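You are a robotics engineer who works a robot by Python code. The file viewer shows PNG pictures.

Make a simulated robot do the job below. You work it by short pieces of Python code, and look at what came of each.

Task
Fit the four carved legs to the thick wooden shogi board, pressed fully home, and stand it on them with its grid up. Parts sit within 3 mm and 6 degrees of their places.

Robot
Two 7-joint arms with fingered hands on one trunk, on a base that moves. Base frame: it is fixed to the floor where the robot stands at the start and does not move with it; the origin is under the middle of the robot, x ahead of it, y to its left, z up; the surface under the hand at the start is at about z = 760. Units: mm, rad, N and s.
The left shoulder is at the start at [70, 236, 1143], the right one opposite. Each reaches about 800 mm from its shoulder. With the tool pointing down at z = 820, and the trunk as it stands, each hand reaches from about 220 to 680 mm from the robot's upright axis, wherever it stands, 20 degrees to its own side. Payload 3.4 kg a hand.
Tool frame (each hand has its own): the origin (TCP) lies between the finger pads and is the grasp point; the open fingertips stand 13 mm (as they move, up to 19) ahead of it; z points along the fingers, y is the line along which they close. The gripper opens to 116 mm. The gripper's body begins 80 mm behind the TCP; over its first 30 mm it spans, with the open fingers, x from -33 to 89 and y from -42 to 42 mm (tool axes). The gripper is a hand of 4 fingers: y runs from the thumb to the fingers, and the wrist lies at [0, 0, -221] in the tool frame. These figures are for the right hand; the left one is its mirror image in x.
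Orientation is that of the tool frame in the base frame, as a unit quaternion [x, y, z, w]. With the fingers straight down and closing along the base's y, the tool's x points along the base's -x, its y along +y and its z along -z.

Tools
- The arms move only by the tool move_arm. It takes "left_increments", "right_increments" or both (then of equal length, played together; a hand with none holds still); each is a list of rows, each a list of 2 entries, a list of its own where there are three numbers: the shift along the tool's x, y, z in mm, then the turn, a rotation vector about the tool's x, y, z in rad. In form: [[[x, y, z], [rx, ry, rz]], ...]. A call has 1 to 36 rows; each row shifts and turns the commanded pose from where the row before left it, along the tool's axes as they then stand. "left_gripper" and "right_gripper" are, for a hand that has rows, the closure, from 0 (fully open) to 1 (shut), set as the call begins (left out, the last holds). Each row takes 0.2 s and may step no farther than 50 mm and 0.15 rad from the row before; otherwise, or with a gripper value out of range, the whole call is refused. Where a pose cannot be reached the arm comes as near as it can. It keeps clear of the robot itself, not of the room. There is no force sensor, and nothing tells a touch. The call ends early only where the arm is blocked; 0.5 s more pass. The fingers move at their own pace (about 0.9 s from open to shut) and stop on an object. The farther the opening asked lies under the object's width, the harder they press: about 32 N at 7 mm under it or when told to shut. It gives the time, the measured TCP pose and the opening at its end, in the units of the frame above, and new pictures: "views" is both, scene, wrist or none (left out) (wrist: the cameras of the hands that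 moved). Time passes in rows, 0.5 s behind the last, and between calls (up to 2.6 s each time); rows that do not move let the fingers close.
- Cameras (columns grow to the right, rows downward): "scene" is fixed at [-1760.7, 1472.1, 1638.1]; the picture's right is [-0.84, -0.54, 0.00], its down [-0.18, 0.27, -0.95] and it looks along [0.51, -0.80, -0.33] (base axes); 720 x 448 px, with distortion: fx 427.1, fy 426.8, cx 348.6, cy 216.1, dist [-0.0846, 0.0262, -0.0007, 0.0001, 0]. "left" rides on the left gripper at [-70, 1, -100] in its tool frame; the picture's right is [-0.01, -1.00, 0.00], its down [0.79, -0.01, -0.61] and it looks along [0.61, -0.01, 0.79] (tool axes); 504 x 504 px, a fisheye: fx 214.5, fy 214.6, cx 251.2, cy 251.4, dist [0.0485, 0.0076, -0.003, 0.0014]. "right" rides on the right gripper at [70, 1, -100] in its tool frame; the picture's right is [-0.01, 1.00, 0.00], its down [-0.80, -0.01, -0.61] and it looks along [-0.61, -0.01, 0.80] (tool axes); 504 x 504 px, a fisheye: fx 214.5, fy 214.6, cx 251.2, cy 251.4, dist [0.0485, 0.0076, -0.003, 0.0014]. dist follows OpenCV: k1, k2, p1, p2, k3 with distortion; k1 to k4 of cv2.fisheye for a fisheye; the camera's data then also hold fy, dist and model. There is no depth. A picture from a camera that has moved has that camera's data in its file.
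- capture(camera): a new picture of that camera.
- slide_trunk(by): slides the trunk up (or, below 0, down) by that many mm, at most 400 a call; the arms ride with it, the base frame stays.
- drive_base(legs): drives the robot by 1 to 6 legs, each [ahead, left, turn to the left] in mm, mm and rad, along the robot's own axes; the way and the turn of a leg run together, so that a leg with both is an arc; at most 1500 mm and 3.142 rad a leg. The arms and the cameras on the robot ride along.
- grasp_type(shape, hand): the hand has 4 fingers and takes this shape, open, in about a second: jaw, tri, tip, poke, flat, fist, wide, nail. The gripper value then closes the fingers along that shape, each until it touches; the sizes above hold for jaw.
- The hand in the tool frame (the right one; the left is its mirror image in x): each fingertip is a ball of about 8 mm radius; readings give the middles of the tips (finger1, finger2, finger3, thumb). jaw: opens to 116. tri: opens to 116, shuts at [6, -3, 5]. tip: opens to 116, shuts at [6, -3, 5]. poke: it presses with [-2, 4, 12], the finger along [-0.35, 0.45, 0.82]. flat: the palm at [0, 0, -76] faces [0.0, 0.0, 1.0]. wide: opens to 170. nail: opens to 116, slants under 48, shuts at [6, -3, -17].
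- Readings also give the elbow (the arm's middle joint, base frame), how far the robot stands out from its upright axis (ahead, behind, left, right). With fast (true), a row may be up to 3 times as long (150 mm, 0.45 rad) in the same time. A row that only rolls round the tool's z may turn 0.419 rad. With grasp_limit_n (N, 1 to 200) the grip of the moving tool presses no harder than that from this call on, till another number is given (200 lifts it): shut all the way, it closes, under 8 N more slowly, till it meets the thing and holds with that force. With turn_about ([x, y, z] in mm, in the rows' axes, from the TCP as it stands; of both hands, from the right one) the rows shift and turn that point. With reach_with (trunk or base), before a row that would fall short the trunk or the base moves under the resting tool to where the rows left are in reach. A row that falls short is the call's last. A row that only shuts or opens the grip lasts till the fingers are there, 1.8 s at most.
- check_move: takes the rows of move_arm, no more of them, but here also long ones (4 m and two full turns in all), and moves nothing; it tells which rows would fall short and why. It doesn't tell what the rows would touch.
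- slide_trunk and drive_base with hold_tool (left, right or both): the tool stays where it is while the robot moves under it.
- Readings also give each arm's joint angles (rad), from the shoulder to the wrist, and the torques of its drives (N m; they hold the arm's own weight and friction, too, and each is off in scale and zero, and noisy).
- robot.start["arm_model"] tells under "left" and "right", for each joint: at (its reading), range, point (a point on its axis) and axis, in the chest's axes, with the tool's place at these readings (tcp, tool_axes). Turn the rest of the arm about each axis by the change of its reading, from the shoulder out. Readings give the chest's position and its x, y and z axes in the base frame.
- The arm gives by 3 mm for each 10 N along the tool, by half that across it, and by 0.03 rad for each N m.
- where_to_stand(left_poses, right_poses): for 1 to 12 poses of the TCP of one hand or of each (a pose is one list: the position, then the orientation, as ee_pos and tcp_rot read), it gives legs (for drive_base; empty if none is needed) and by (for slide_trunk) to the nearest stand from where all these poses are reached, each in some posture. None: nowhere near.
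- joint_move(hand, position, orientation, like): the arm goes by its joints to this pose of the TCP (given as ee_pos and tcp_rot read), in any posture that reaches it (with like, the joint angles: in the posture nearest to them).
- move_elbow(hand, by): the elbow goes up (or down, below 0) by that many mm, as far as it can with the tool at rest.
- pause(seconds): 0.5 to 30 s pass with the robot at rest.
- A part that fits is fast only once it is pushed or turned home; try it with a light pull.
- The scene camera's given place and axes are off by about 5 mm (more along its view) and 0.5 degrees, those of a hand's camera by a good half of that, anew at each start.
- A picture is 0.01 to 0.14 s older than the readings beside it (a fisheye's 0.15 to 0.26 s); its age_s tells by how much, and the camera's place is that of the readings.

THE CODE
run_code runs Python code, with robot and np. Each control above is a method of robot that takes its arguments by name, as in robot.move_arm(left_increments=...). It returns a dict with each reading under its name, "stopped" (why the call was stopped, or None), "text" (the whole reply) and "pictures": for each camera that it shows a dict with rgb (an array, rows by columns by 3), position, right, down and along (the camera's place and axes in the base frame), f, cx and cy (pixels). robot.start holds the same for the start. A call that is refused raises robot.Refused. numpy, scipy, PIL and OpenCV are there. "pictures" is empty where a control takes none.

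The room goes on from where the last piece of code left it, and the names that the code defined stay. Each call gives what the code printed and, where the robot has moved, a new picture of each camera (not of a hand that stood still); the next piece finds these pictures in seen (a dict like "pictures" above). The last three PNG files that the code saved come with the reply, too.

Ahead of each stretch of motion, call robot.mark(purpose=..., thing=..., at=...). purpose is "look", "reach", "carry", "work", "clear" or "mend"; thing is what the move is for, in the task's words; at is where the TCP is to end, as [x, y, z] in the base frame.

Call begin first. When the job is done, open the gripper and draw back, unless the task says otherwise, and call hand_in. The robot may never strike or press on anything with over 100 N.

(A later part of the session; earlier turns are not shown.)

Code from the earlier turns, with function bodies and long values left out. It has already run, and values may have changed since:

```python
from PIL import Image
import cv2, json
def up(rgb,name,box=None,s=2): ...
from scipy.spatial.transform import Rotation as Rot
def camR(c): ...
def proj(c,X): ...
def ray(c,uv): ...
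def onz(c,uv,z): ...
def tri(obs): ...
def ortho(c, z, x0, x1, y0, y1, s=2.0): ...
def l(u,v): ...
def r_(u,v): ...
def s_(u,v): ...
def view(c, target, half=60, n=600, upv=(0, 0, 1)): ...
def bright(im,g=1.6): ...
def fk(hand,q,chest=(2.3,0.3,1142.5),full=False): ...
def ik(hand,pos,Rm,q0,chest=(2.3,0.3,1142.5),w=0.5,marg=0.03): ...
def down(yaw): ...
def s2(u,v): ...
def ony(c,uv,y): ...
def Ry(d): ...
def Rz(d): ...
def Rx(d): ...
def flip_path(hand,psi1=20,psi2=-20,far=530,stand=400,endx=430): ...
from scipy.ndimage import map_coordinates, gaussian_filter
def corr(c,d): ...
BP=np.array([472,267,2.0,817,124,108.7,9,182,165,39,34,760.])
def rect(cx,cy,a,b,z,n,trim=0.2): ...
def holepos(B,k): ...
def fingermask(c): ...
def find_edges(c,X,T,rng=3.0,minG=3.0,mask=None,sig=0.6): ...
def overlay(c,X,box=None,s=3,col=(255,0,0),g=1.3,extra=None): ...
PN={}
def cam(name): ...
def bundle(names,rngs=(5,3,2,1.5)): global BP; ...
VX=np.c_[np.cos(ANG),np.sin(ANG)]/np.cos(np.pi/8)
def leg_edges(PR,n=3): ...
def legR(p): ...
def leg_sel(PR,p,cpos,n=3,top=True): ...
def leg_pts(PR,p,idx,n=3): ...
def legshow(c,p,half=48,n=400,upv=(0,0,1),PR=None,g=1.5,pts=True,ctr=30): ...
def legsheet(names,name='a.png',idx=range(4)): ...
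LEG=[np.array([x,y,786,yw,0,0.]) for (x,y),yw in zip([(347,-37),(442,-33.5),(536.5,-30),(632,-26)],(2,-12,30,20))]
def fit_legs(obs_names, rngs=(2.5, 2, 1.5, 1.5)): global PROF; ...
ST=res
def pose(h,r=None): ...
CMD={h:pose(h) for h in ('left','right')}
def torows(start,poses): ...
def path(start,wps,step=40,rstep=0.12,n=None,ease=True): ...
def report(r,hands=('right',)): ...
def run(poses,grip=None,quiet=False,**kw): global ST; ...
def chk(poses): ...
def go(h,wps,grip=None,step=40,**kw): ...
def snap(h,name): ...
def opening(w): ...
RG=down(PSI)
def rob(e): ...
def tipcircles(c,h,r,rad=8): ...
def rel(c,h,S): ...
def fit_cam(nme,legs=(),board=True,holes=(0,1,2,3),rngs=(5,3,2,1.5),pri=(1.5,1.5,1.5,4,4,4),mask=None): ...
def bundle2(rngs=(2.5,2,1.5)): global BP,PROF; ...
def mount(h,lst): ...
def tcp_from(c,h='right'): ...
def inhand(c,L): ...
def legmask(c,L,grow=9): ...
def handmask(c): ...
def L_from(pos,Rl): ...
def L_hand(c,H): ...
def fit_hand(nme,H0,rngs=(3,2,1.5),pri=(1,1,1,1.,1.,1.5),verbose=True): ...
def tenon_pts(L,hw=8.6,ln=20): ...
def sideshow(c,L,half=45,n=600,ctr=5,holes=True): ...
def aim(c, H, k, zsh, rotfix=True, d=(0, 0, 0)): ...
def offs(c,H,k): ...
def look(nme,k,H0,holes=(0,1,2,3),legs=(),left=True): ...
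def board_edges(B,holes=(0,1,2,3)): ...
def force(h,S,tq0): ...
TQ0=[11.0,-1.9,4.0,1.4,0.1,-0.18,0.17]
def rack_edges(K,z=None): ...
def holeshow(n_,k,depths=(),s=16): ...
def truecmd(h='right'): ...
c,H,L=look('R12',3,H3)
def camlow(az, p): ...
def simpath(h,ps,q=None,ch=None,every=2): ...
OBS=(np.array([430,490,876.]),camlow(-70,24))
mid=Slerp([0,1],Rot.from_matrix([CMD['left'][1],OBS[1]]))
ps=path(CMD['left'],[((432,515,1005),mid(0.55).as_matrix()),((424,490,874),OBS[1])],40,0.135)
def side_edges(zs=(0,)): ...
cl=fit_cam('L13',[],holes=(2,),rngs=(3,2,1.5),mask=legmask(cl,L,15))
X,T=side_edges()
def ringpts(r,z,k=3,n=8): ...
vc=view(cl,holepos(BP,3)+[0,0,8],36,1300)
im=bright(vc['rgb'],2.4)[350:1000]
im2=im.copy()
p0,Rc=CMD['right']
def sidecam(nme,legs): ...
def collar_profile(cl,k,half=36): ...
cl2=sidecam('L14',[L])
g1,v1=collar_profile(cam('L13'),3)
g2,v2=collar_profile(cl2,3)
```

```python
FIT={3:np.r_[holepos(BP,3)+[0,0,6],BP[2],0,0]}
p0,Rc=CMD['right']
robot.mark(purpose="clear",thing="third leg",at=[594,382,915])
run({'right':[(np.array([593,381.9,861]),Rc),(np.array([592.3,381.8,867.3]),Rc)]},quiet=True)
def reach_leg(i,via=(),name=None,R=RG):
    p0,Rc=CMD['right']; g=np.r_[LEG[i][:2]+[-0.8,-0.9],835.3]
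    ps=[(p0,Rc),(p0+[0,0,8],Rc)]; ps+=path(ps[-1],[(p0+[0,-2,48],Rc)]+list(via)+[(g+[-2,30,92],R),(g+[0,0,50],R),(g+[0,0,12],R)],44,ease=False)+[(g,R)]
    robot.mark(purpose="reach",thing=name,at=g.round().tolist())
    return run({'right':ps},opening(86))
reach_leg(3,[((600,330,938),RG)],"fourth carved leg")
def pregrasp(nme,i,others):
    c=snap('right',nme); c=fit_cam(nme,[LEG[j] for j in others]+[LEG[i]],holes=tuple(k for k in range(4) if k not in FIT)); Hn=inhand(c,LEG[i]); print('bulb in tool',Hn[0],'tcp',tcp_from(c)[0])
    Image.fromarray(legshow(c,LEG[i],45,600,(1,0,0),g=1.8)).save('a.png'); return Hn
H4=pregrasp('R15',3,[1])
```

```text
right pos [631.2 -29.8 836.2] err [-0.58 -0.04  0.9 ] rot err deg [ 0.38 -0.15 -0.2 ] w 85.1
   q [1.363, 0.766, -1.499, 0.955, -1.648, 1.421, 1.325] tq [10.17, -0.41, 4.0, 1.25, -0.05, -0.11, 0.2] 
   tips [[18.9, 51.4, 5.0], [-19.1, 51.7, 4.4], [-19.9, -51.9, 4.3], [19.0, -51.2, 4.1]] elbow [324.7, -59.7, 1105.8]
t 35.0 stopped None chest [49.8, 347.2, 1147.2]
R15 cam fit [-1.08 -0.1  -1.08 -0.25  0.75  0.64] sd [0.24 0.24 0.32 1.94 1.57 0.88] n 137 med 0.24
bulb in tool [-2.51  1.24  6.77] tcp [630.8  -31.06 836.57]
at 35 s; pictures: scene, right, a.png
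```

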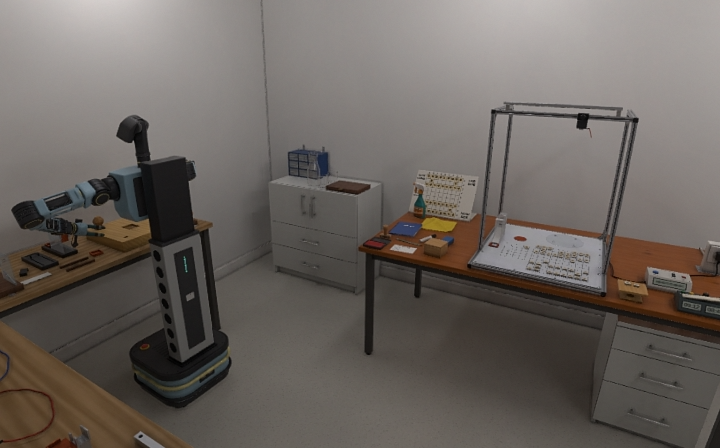

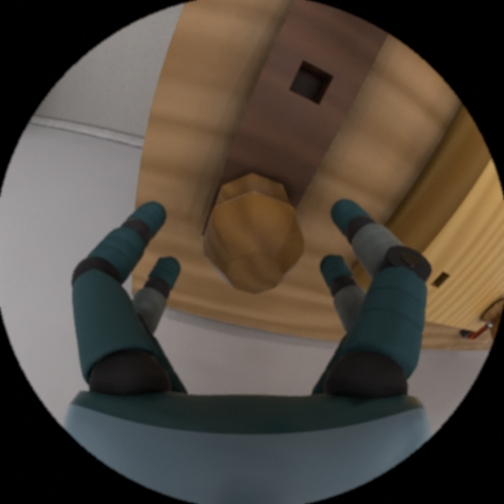

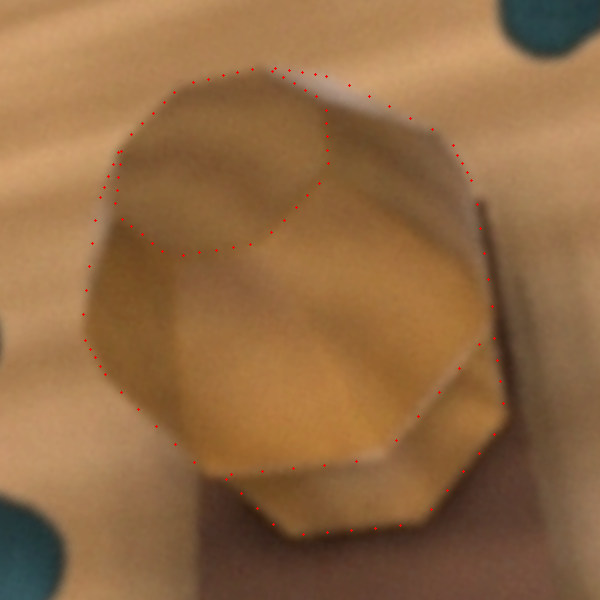

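```python
LEG[3][3]=2.3
def grip_and_carry(Hn,k,name,via,nme,R=None):
    p0,Rc=CMD['right']; d=Rc@np.array([Hn[0][0]-0.2,Hn[0][1]+0.3,0]); g=p0+d
    if np.linalg.norm(d)>1.2: run({'right':[(g,Rc)]},opening(64),quiet=True)
    else: g=p0
    run({'right':[(g,Rc)]},1.0)
    Hg=(np.array([0.2,-0.3,6.6]),Hn[1]); c=snap('right',nme+'g'); Hg=fit_hand(nme+'g',Hg)
    R2=Rc if R is None else R
    h=holepos(BP,k); T=np.r_[h[:2]-(R2@(Hg[0]+Hg[1]@[0,0,-61.5]))[:2]+OFF,892.5]
    ps=[(g+[0,0,dz],Rc) for dz in (6,18,40)]; ps+=path(ps[-1],[(g+[0,22,78],Rc)]+via+[(T+[0,-14,20],R2),(T+[0,-1,5],R2)],42,ease=False)+[(T,R2)]
    robot.mark(purpose="carry",thing=name,at=np.r_[h[:2],869].round().tolist())
    run({'right':ps}); return Hg
OFF=np.array([-0.5,0.0])
Hg=grip_and_carry(H4,1,"fourth leg to the far right hole",[((614,85,922),RG)],'R16')
def look(nme,k,H0):
    c=snap('right',nme); H=fit_hand(nme,H0); m=handmask(c)|legmask(c,L_hand(c,H))
    for l_ in FIT.values(): m|=legmask(c,l_)
    c=fit_cam(nme,[],holes=tuple(j for j in range(4) if j not in FIT),mask=m); L=offs(c,H,k); print('tcp by vision',tcp_from(c)[0],'cmd',CMD['right'][0])
    cl=sidecam('L'+nme,list(FIT.values())+[L]+[LEG[j] for j in RACK])
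    Image.fromarray(np.hstack([legshow(c,L,42,600,(1,0,0),g=2.2),sideshow(cl,L,45,600,10)])).save('a.png'); Image.fromarray(overlay(c,board_edges(BP)[0],(30,0,480,330),2)).save('b.png')
    return c,H,L
RACK=[0,1]
c,H,L=look('R17',1,Hg)
```

```text
right pos [633.  -28.6 835. ] err [-0.6  -1.37 -0.3 ] rot err deg [ 0.27 -0.17  0.02] w 38.9
   q [1.363, 0.756, -1.499, 0.949, -1.649, 1.421, 1.328] tq [10.18, -0.19, 3.89, 0.66, -0.03, -0.06, 0.14] 
   tips [[19.8, 27.1, 4.7], [-18.8, 26.6, 4.7], [-19.3, -26.1, 4.2], [18.7, -26.3, 3.3]] elbow [329.2, -56.8, 1105.8]
t 37.7 stopped None chest [49.7, 347.3, 1147.2]
R16g in-hand change [ 0.09 -0.4  -0.99  0.22  0.25 -0.96] sd [0.23 0.12 0.29 0.28 0.34 0.85] tenon tip in tool [ 0.76 -1.08 64.61]
right pos [600.9 162.  893.3] err [-2.19  0.18  0.8 ] rot err deg [ 0.02 -0.11 -0.09] w 38.9
   q [1.489, 0.602, -1.532, 1.346, -1.635, 1.543, 1.878] tq [10.72, -1.09, 5.54, 1.08, 0.03, -0.11, 0.14] 
   tips [[19.8, 27.1, 4.7], [-18.8, 26.6, 4.7], [-19.5, -25.2, 3.9], [18.5, -24.5, 2.8]] elbow [357.1, -20.9, 1122.8]
t 40.2 stopped None chest [48.4, 346.3, 1144.0]
R17 in-hand change [ 0.14  0.08  0.24  0.35 -0.26 -0.21] sd [0.3  0.14 0.31 0.45 0.53 1.06] tenon tip in tool [ 0.63 -1.35 64.84]
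R17 cam fit [ 0.41  1.07 -2.3  -4.99  2.54  5.27] sd [0.36 0.44 0.37 2.27 1.48 1.95] n 94 med 0.11
tip-hole [-0.23 -0.65 10.23] shoulder gap 32.73 yaw -0.18 tilt [-0.9  -0.25]
tcp by vision [602.96 161.58 895.57] cmd [603.09 161.82 892.5 ]
LR17 cam fit [ 0.9   1.79  0.68  3.68 -3.21  1.14] sd [1.03 0.39 0.63 0.71 2.08 0.93] n 256 med 0.12
at 40 s; pictures: scene, right, a.png, b.png
```

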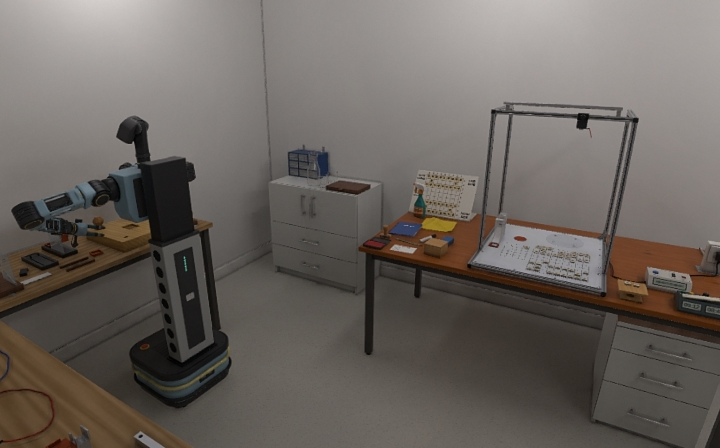

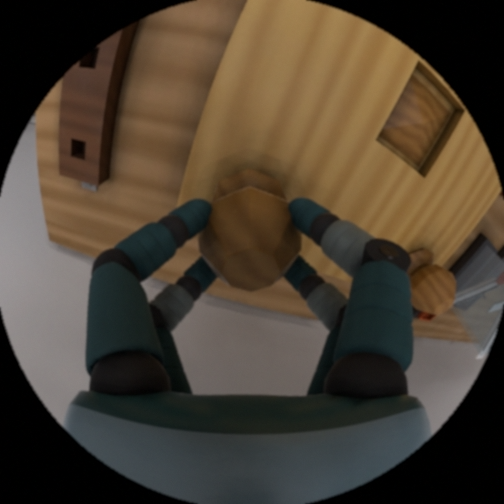

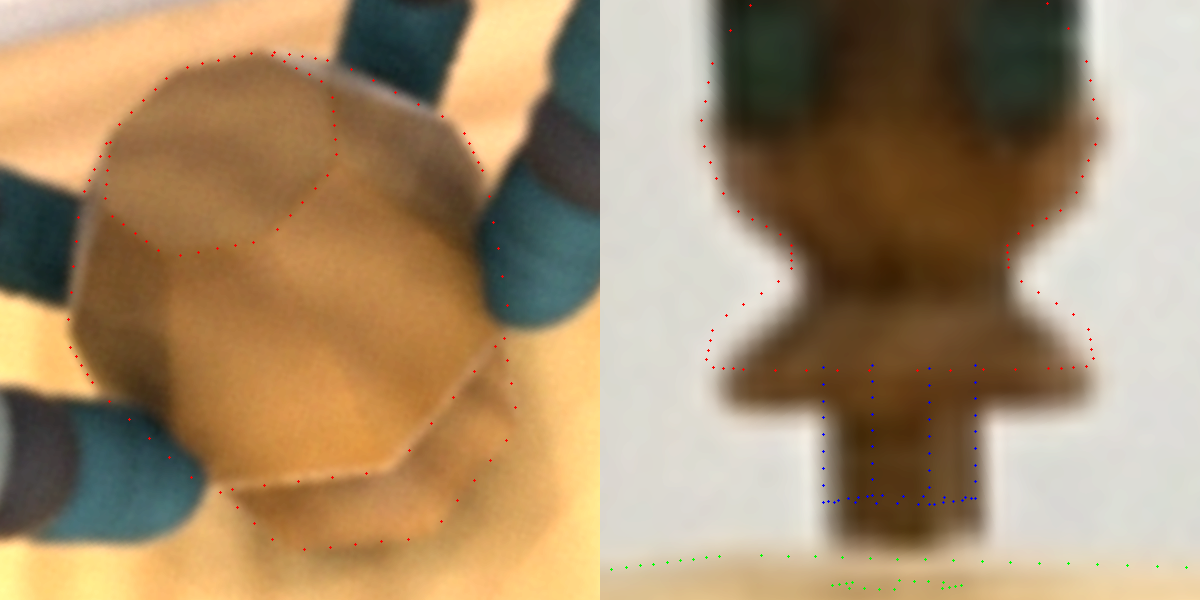

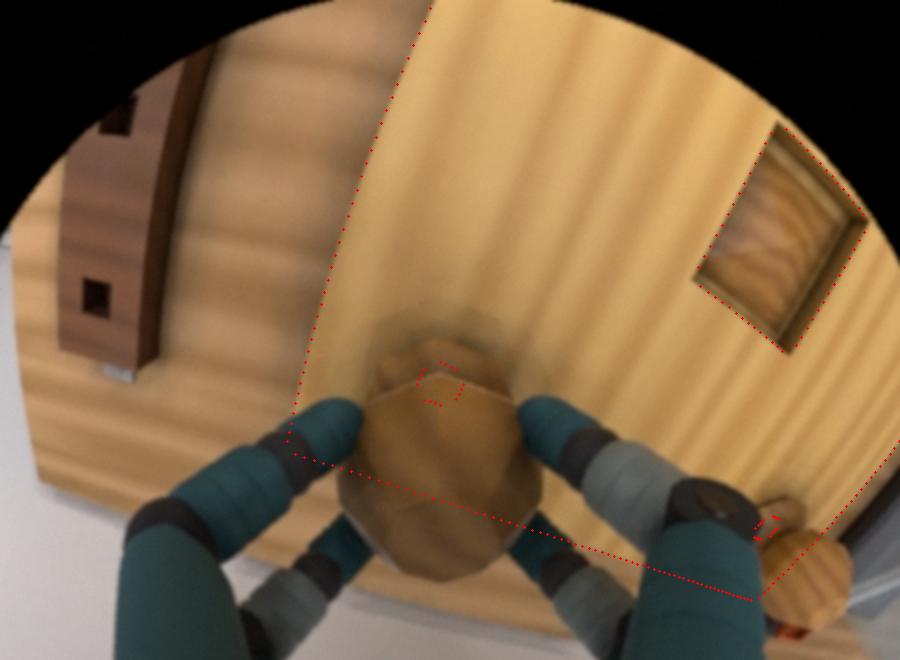

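```python
c,H,L=look('R18',1,Hg)
def centre_of(cl,P0,zs,half=40,rr=None):
    # sideways offset (mm, to the picture's right) of a dark upright shape on a light ground, at heights zs over P0
    vc=view(cl,P0,half,800); g=gaussian_filter(vc['rgb'].astype(float).mean(2),3); s=10*40/half; out=[]
    for z,r in zip(zs,rr):
        row=g[int(399.5-z*s)-6:int(399.5-z*s)+7].mean(0); d=np.gradient(row); x=(np.arange(800)-399.5)/s
        a=abs(x+r)<5; b=abs(x-r)<5; xa=x[a][d[a].argmin()]; xb=x[b][d[b].argmax()]; out.append([z,(xa+xb)/2,xb-xa])
    return np.array(out),vc
for nme in ('LR17','LR18'):
    cl=cam(nme)
    o,v1=centre_of(cl,holepos(BP,3)+[0,0,6],[5,9,14,20,24],rr=[25,21,16,20,25]); print(nme,'fitted leg',o[:,1],o[:,2])
    o,v2=centre_of(cl,holepos(BP,1)+[0,0,32],[-20,-15,-10,-3,14,24],rr=[11.5,11.5,11.5,27,16,25]); print('held leg',o[:,1],o[:,2],v2['right'])
    o,v3=centre_of(cl,LEG[1][:3]+[0,0,45],[0,5,10],rr=[28,26,21]); print('rack leg 2',o[:,1],o[:,2])
Image.fromarray(bright(np.hstack([v1['rgb'],v2['rgb']]),1.6)).save('c.png')
```

```text
R18 in-hand change [ 0.13  0.08  0.27  0.24 -0.26 -0.22] sd [0.27 0.13 0.29 0.42 0.51 1.02] tenon tip in tool [ 0.62 -1.25 64.88]
R18 cam fit [ 0.37  1.07 -2.31 -4.96  2.55  5.12] sd [0.35 0.43 0.36 2.18 1.44 1.91] n 95 med 0.11
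tip-hole [-0.25 -0.58 10.2 ] shoulder gap 32.7 yaw -0.17 tilt [-0.8  -0.21]
tcp by vision [602.97 161.55 895.58] cmd [603.09 161.82 892.5 ]
LR18 cam fit [ 0.78  1.8   0.69  3.55 -3.22  1.15] sd [1.03 0.4  0.63 0.72 2.08 0.93] n 256 med 0.12
LR17 fitted leg [0.85 0.6  0.75 1.5  1.35] [46.  37.7 31.6 40.7 49.2]
held leg [1.2  1.1  0.95 0.75 2.15 1.1 ] [23.5 23.5 23.4 55.  32.  48.5] [-0.89 -0.45  0.  ]
rack leg 2 [ 0.4 -0.2 -2. ] [52.9 45.9 36.1]
LR18 fitted leg [1.   0.75 0.9  1.65 1.45] [45.9 37.6 31.7 40.8 49.2]
held leg [1.4 1.2 1.1 0.9 2.3 1.2] [23.7 23.5 23.5 55.1 31.9 48.5] [-0.89 -0.45  0.  ]
rack leg 2 [-0.85 -0.3  -1.9 ] [50.  45.1 35.9]
at 40 s; pictures: a.png, b.png, c.png
```

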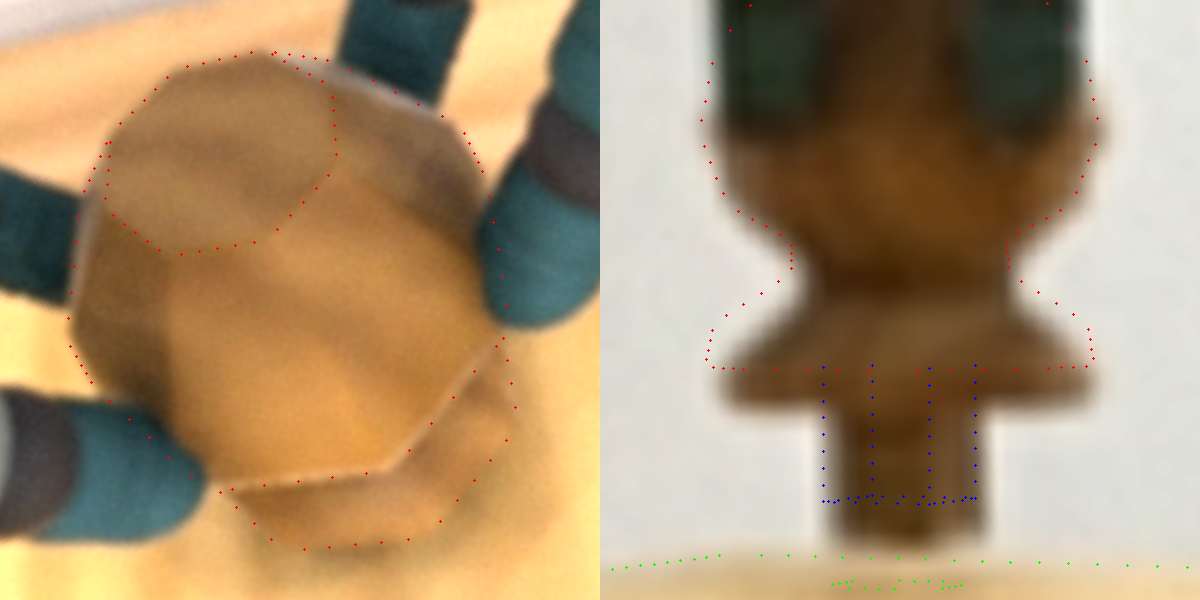

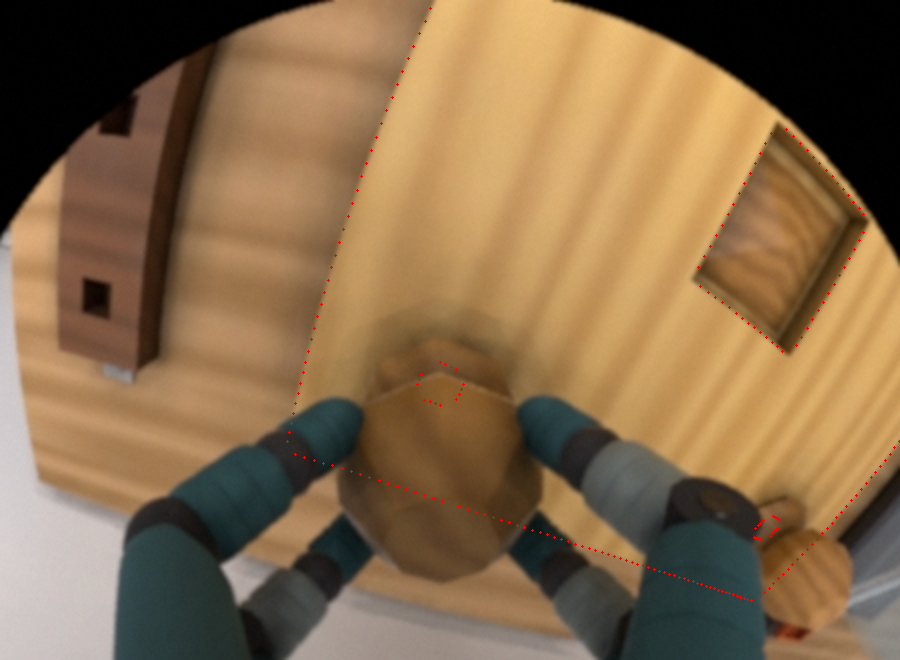

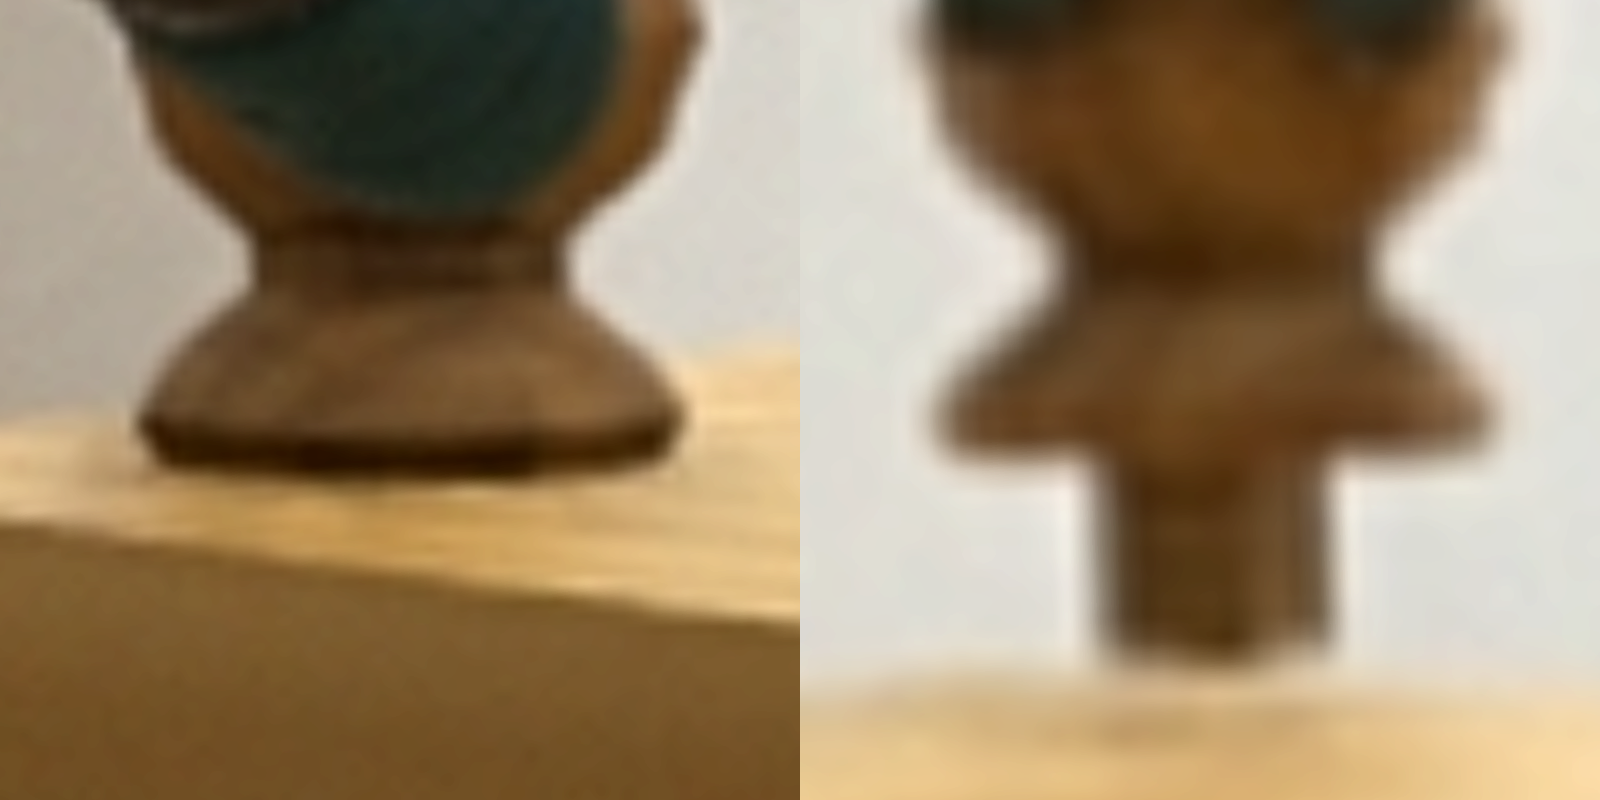

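```python
robot.mark(purpose="work",thing="press the fourth leg into the far right hole",at=[603,162,869])
p0,Rc=CMD['right']; d=np.array([0.1,1.0,0]); Rn=Rot.from_rotvec(np.radians([0.3,0.1,0.1])).as_matrix()@Rc; d+=[0.1,-0.33,0]
run({'right':[(p0+d+[0,0,-dz],Rn) for dz in (2,5,7.5,10,13)]}); TQ0=ST['right_joint torques']
c,H,L=look('R19',1,Hg)
```

```text
right pos [603.5 162.4 879.9] err [ 0.21 -0.09  0.4 ] rot err deg [-0.25 -0.32 -0.08] w 38.9
   q [1.468, 0.6, -1.541, 1.342, -1.649, 1.517, 1.878] tq [9.86, -1.53, 4.85, 1.51, 0.5, -0.03, 0.18] 
   tips [[19.8, 27.1, 4.7], [-18.8, 26.6, 4.7], [-19.5, -25.2, 3.9], [18.5, -24.5, 2.8]] elbow [356.1, -20.4, 1119.4]
t 41.6 stopped None chest [48.6, 346.3, 1144.0]
R19 in-hand change [ 0.25  0.15  0.2   0.38 -0.29 -0.35] sd [0.21 0.12 0.25 0.41 0.37 0.89] tenon tip in tool [ 0.7  -1.32 64.81]
R19 cam fit [-0.87  1.93 -1.61 -2.61  2.04  2.17] sd [0.33 0.41 0.33 2.13 1.46 1.97] n 89 med 0.12
tip-hole [-0.04  0.57 -4.02] shoulder gap 18.48 yaw -0.01 tilt [-0.77 -0.28]
tcp by vision [603.24 162.63 881.29] cmd [603.29 162.49 879.5 ]
LR19 cam fit [ 0.53  1.9   0.88  3.56 -2.92  0.9 ] sd [1.04 0.4  0.63 0.75 2.13 0.95] n 244 med 0.12
at 42 s; pictures: scene, right, a.png, b.png
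```

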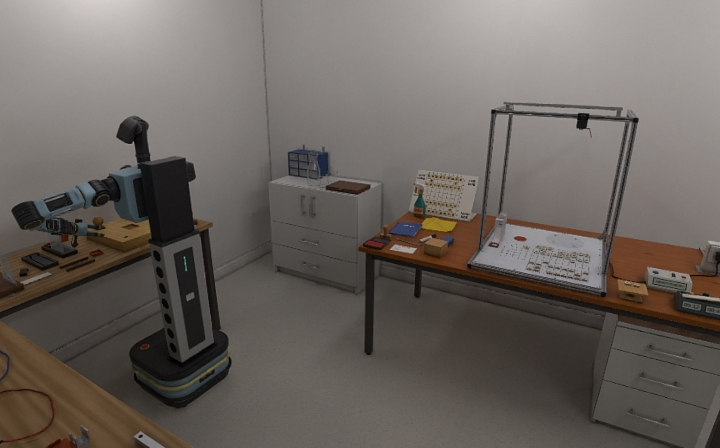

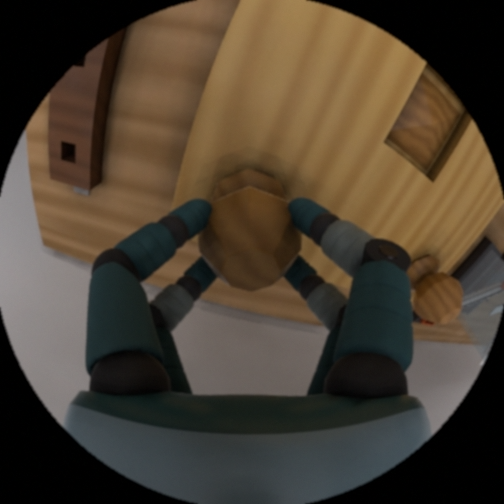

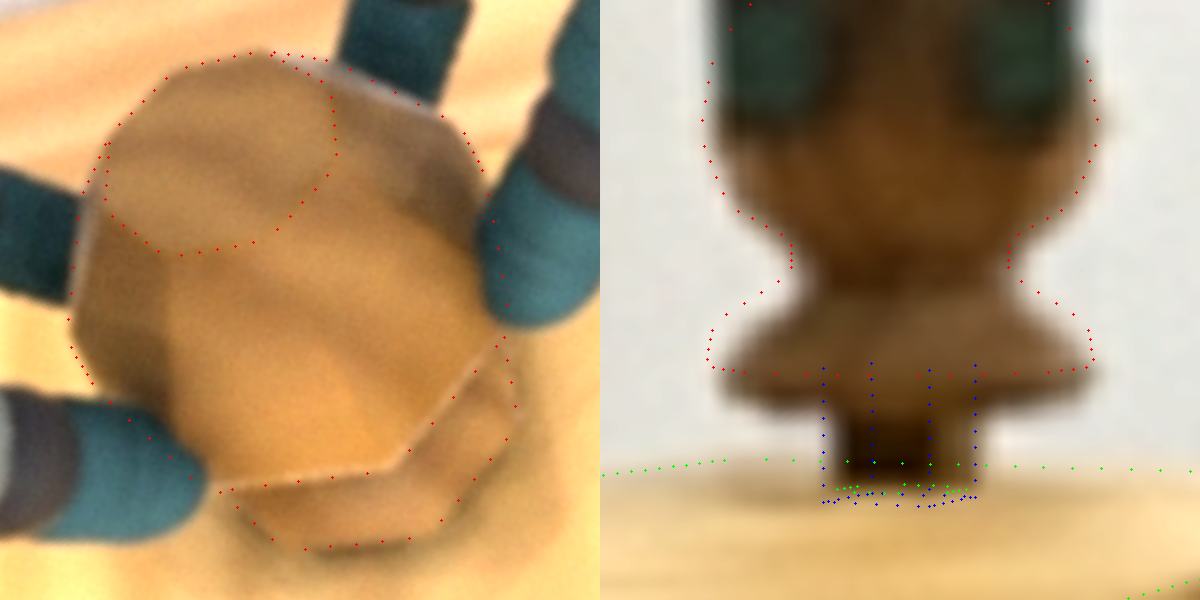

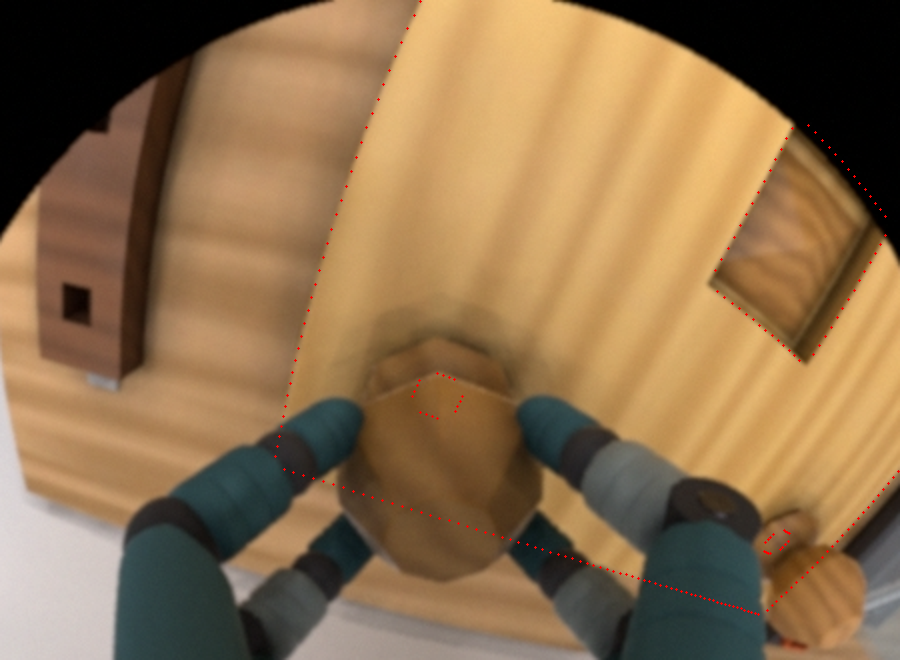

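```python
def press(k,gap,defl=15,comp=(2.2,0.2)):
    p0,Rc=CMD['right']; t=gap-6.0; cx=np.r_[comp,0]; home=p0+[0,0,-t]
    ps=[(p0+[0,0,-t*s],Rc) for s in (0.33,0.66,1)]+[(home+(cx+[0,0,-defl])*s,Rc) for s in (0.3,0.6,0.85,1)]
    r=run({'right':ps}); print('force by hand',force('right',ST,TQ0)); return home
HOME=press(1,18.5)
c,H,L=look('R20',1,Hg); print('foot of collar',collar_profile(cam('LR20'),1)[0],collar_profile(cam('LR20'),3)[0])
```

```text
right pos [603.7 162.3 867.9] err [-1.79 -0.39 15.9 ] rot err deg [ 0.07 -0.72 -0.19] w 39.5
   q [1.442, 0.583, -1.546, 1.302, -1.663, 1.485, 1.857] tq [-2.34, -4.19, -5.82, 0.97, 0.63, -1.08, 0.15] 
   tips [[18.8, 25.7, 4.2], [-18.8, 26.6, 4.7], [-19.2, -26.4, 4.0], [19.5, -26.5, 3.2]] elbow [355.3, -18.5, 1113.6]
t 43.3 stopped None chest [42.6, 347.8, 1143.8]
force by hand [  8.28   6.65 -29.78  -1.97   0.9    0.09]
R20 in-hand change [ 0.24 -0.32 -0.42 -0.28  0.06 -0.19] sd [0.24 0.14 0.27 0.46 0.52 0.92] tenon tip in tool [ 1.06 -1.11 64.19]
R20 cam fit [ 1.37  0.64 -0.55 -6.11  2.72  2.92] sd [0.36 0.4  0.37 2.64 1.68 2.3 ] n 73 med 0.11
tip-hole [  0.19   0.23 -16.19] shoulder gap 6.31 yaw -0.21 tilt [-0.34 -0.06]
tcp by vision [603.46 162.26 868.5 ] cmd [605.49 162.69 852.  ]
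LR20 cam fit [ 1.29  0.17  0.89  0.67 -2.85  0.38] sd [1.04 0.41 0.63 0.78 2.1  0.94] n 229 med 0.12
foot of collar 0.5620365587028735 0.5315668069429024
at 43 s; pictures: scene, right, left, a.png, b.png
```

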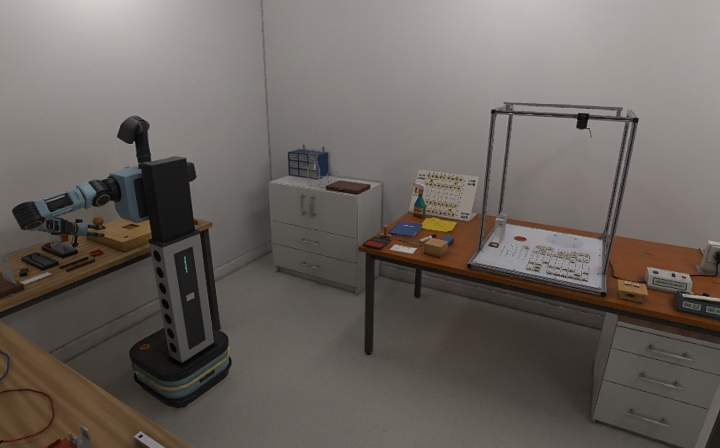

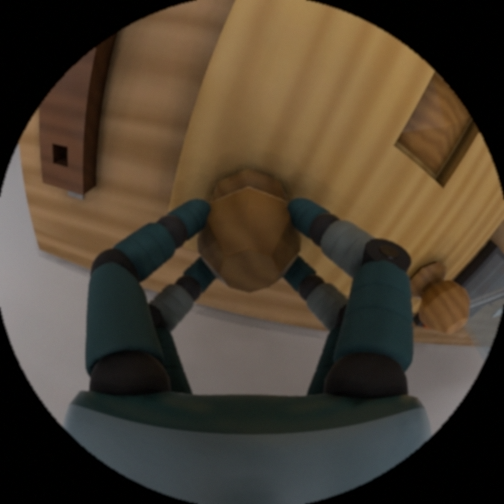

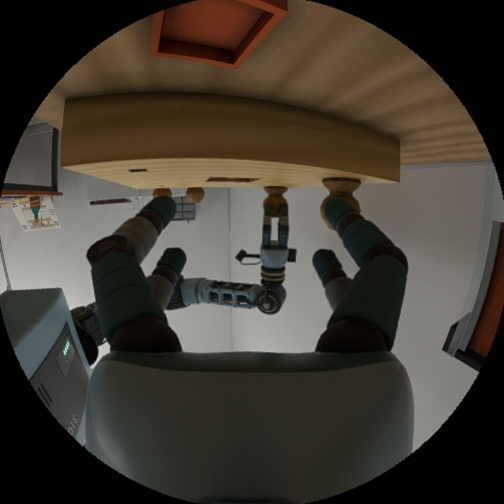

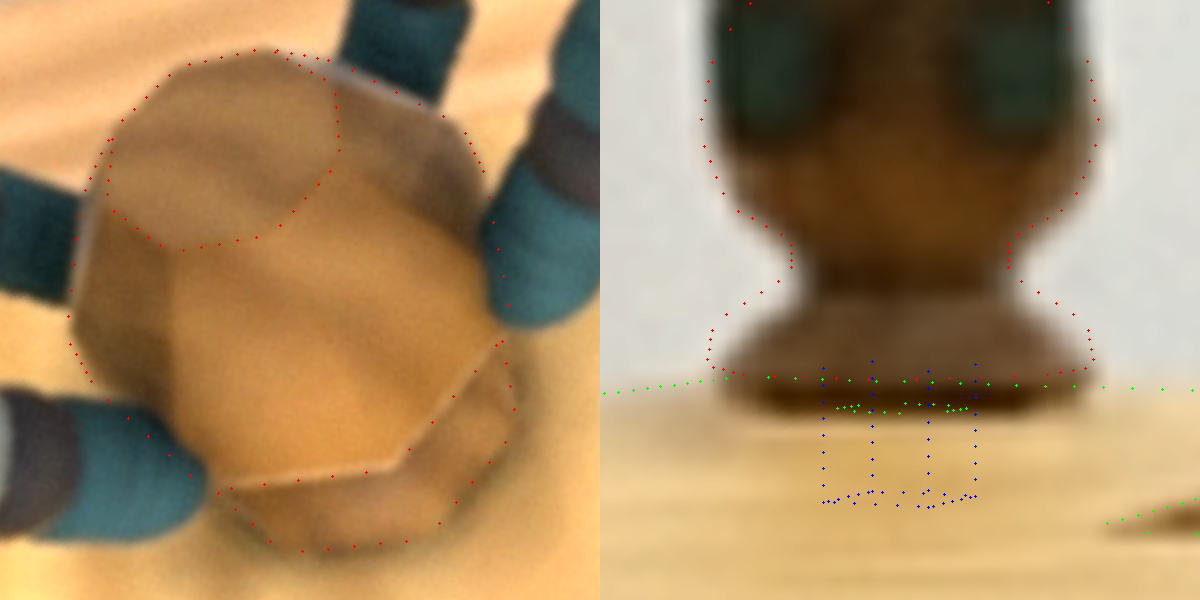

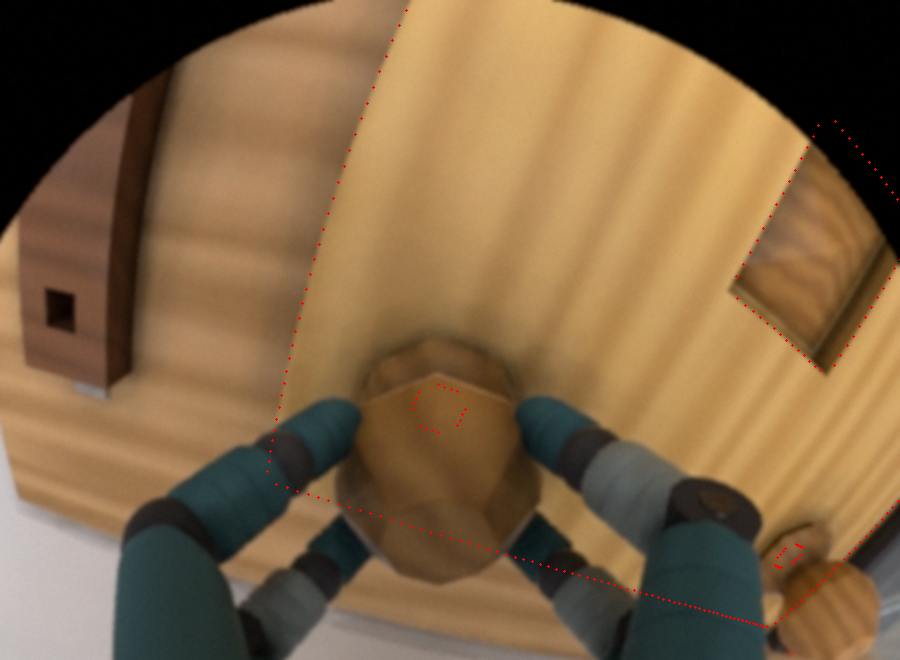

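```python
def pulltest(home,k,nme):
    p0,Rc=CMD['right']; robot.mark(purpose="work",thing="try the leg with a light pull",at=(home+[0,0,3]).round().tolist())
    run({'right':[((p0+home)/2,Rc),(home,Rc),(home+[-0.4,0,7],Rc)]}); print('force by hand',force('right',ST,TQ0))
    cl=sidecam(nme,list(FIT.values())+[np.r_[holepos(BP,k)+[0,0,6],BP[2],0,0]]+[LEG[j] for j in RACK]); g,v=collar_profile(cl,k); print('foot of collar under pull',g)
    Image.fromarray(bright(v['rgb'],1.8)).save('c.png'); return g
g=pulltest(HOME,1,'L21')
if abs(g-0.55)<0.8:
    FIT[1]=np.r_[holepos(BP,1)+[0,0,6],BP[2],0,0]
    def reach_leg(i,via=(),name=None,R=RG,appr=(10,25)):
        p0,Rc=CMD['right']; g=np.r_[LEG[i][:2]+[0.2,0.2],835.3]
        ps=[(p0,Rc),(p0+[0,0,8],Rc)]; ps+=path(ps[-1],[(p0+[0,-2,44],Rc)]+list(via)+[(g+[*appr,86],R),(g+[0,0,50],R),(g+[0,0,12],R)],44,ease=False)+[(g,R)]
        robot.mark(purpose="reach",thing=name,at=g.round().tolist())
        return run({'right':ps},opening(86))
    reach_leg(0,[((565,135,932),RG)],"first carved leg",appr=(25,18))
    H1=pregrasp('R22',0,[1])
```

```text
right pos [603.4 161.6 869. ] err [ 0.51 -0.89 -5.  ] rot err deg [ 0.2  -0.22 -0.08] w 39.3
   q [1.45, 0.6, -1.543, 1.339, -1.658, 1.501, 1.876] tq [13.78, -2.42, 8.59, 1.88, 0.58, -0.27, 0.16] 
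   tips [[18.8, 25.7, 4.2], [-18.8, 26.6, 4.7], [-19.2, -26.4, 4.0], [19.5, -26.5, 3.2]] elbow [356.7, -23.0, 1116.0]
t 44.3 stopped None chest [50.9, 345.6, 1140.5]
force by hand [ 1.76  1.74  8.42  0.22  0.32 -0.  ]
L21 cam fit [ 0.2   1.47 -0.02  3.64 -1.54 -0.47] sd [1.04 0.4  0.63 0.77 2.12 0.93] n 230 med 0.12
foot of collar under pull 0.020147019572838404
right pos [347.3 -40.4 833.9] err [-0.34 -0.59 -1.4 ] rot err deg [ 0.16 -0.2  -0.09] w 87.3
   q [1.258, 1.798, -1.6, 2.309, -1.747, 1.272, 1.674] tq [3.0, 0.38, 4.48, 1.28, 0.09, -0.01, 0.19] 
   tips [[18.6, 51.7, 3.8], [-19.1, 50.6, 5.3], [-19.3, -51.7, 4.9], [18.9, -52.6, 5.2]] elbow [82.1, -161.8, 1150.0]
t 48.8 stopped None chest [48.9, 345.6, 1138.2]
R22 cam fit [ 0.44 -0.21  0.38 -3.31 -1.29  0.36] sd [0.16 0.18 0.19 0.99 0.86 0.57] n 259 med 0.24
bulb in tool [ 0.82 -1.3   2.64] tcp [347.64 -38.49 832.45]
at 49 s; pictures: scene, right, left, c.png, a.png
```

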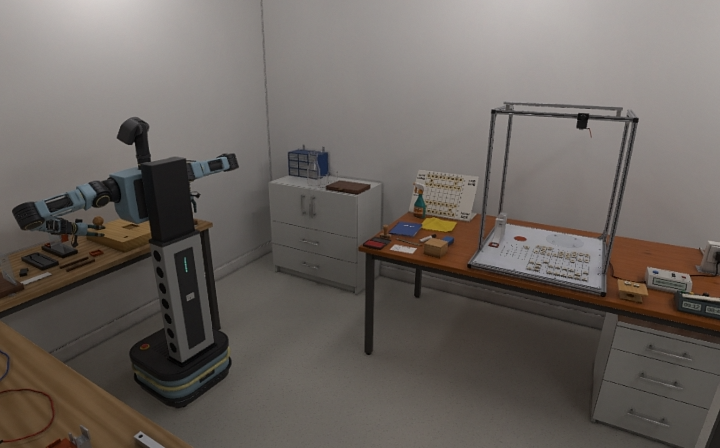

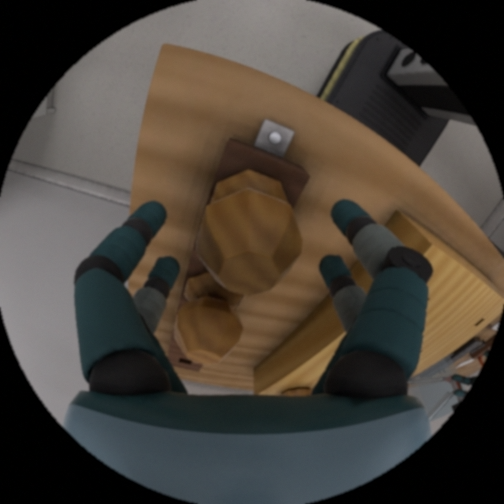

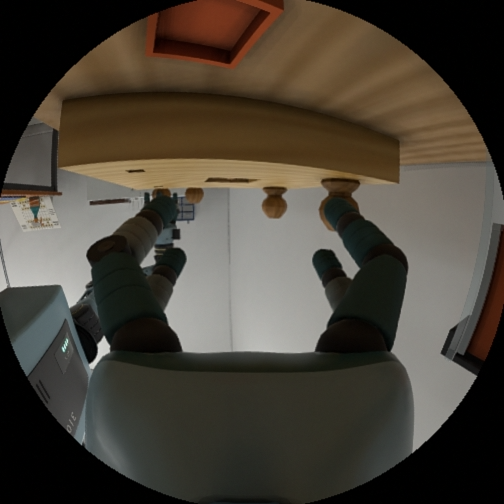

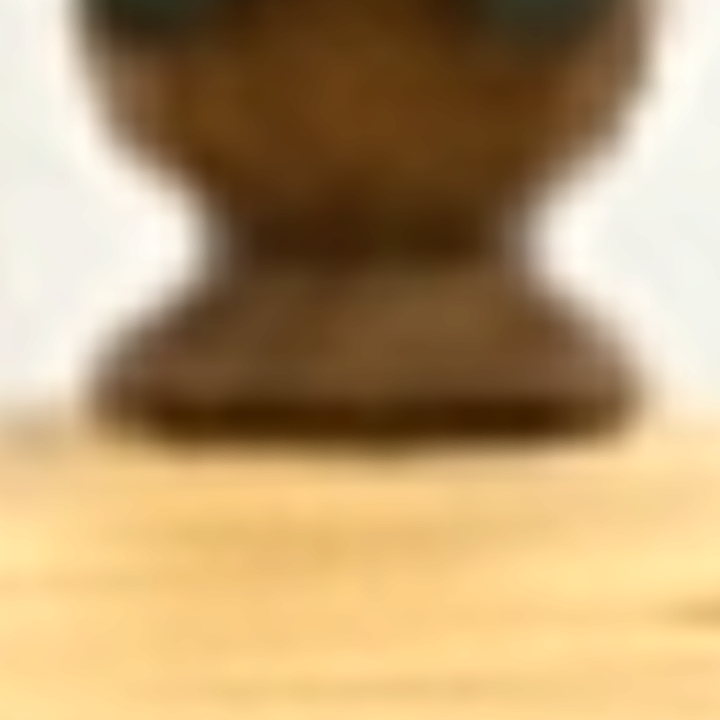

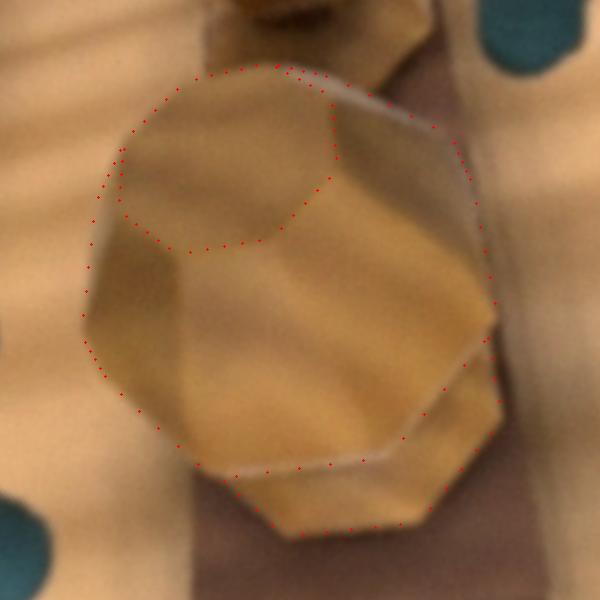

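```python
def grip_and_carry(Hn,k,name,via,nme,R=None,zh=892.0,last=(0,-14)):
    p0,Rc=CMD['right']; d=Rc@(Hn[0]-[0.2,-0.3,6.5]); g=p0+d
    if np.linalg.norm(d)>1.5: run({'right':[(g,Rc)]},opening(64),quiet=True)
    else: g=p0
    run({'right':[(g,Rc)]},1.0)
    Hg=(np.array([0.2,-0.3,6.6]),Hn[1]); c=snap('right',nme+'g'); Hg=fit_hand(nme+'g',Hg)
    R2=Rc if R is None else R
    h=holepos(BP,k); T=np.r_[h[:2]-(R2@(Hg[0]+Hg[1]@[0,0,-61.5]))[:2]+OFF,zh+(g[2]-835.3)]
    ps=[(g+[0,0,dz],Rc) for dz in (6,18,40)]; ps+=path(ps[-1],[(g+[0,22,76],Rc)]+via+[(T+[*last,18],R2),(T+[0,-1,5],R2)],42,ease=False)+[(T,R2)]
    robot.mark(purpose="carry",thing=name,at=np.r_[h[:2],869].round().tolist())
    r=robot.check_move(right_increments=torows(CMD['right'],ps)); print(r['text'].split('\n')[0])
    if 'every row' in r['text']: run({'right':ps})
    return Hg
OFF=np.array([-0.3,0.0]); RACK=[1]
Hg=grip_and_carry(H1,0,"first leg to the near right hole",[((349,75,922),RG)],'R23',zh=891)
c,H,L=look('R24',0,Hg)
```

```text
right pos [347.5 -41.1 836.8] err [ 0.01 -0.12 -2.36] rot err deg [ 0.38 -0.15  0.02] w 38.8
   q [1.264, 1.805, -1.592, 2.313, -1.737, 1.281, 1.667] tq [2.51, 0.96, 4.2, 1.15, 0.01, -0.01, 0.14] 
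   tips [[19.2, 27.6, 4.6], [-18.9, 26.6, 3.8], [-18.5, -24.7, 3.3], [18.2, -25.3, 3.4]] elbow [78.3, -164.1, 1148.6]
t 51.3 stopped None chest [48.9, 345.7, 1138.2]
R23g in-hand change [ 0.37 -0.21 -0.52  0.48  0.08  0.4 ] sd [0.23 0.15 0.32 0.31 0.34 0.85] tenon tip in tool [ 0.78 -1.14 65.08]
every row is in reach
right pos [348.9  75.  921.7] err [ -2.17 -76.84  26.84] rot err deg [ 0.14 -0.09 -0.09] w 38.8
   q [1.344, 1.525, -1.323, 2.515, -1.562, 1.588, 2.126] tq [3.6, -0.43, 3.81, 0.5, 0.15, -0.08, 0.14] 
   tips [[18.9, 26.3, 3.0], [-18.9, 26.6, 3.8], [-18.5, -24.7, 3.3], [18.2, -25.3, 3.4]] elbow [155.5, -162.0, 1135.1]
t 53.3 stopped None chest [49.0, 345.7, 1138.2]
R24 in-hand change [-0.35  0.03  0.83  0.51 -0.03  0.  ] sd [0.22 0.12 0.28 0.33 0.37 0.91] tenon tip in tool [ 0.4  -1.64 65.9 ]
R24 cam fit [-3.24  0.49  1.49 -4.27 -1.49  3.38] sd [0.41 0.71 0.47 1.86 1.35 1.04] n 193 med 0.23
tip-hole [  0.88 -78.57  33.69] shoulder gap 56.19 yaw -0.35 tilt [-1.1  -0.35]
tcp by vision [351.64  73.59 920.09] cmd [351.07 151.84 894.86]
LR24 cam fit [ 1.4   0.73  0.91  3.69 -3.36  0.64] sd [1.05 0.4  0.63 0.74 2.11 0.93] n 243 med 0.12
at 53 s; pictures: scene, right, a.png, b.png
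```

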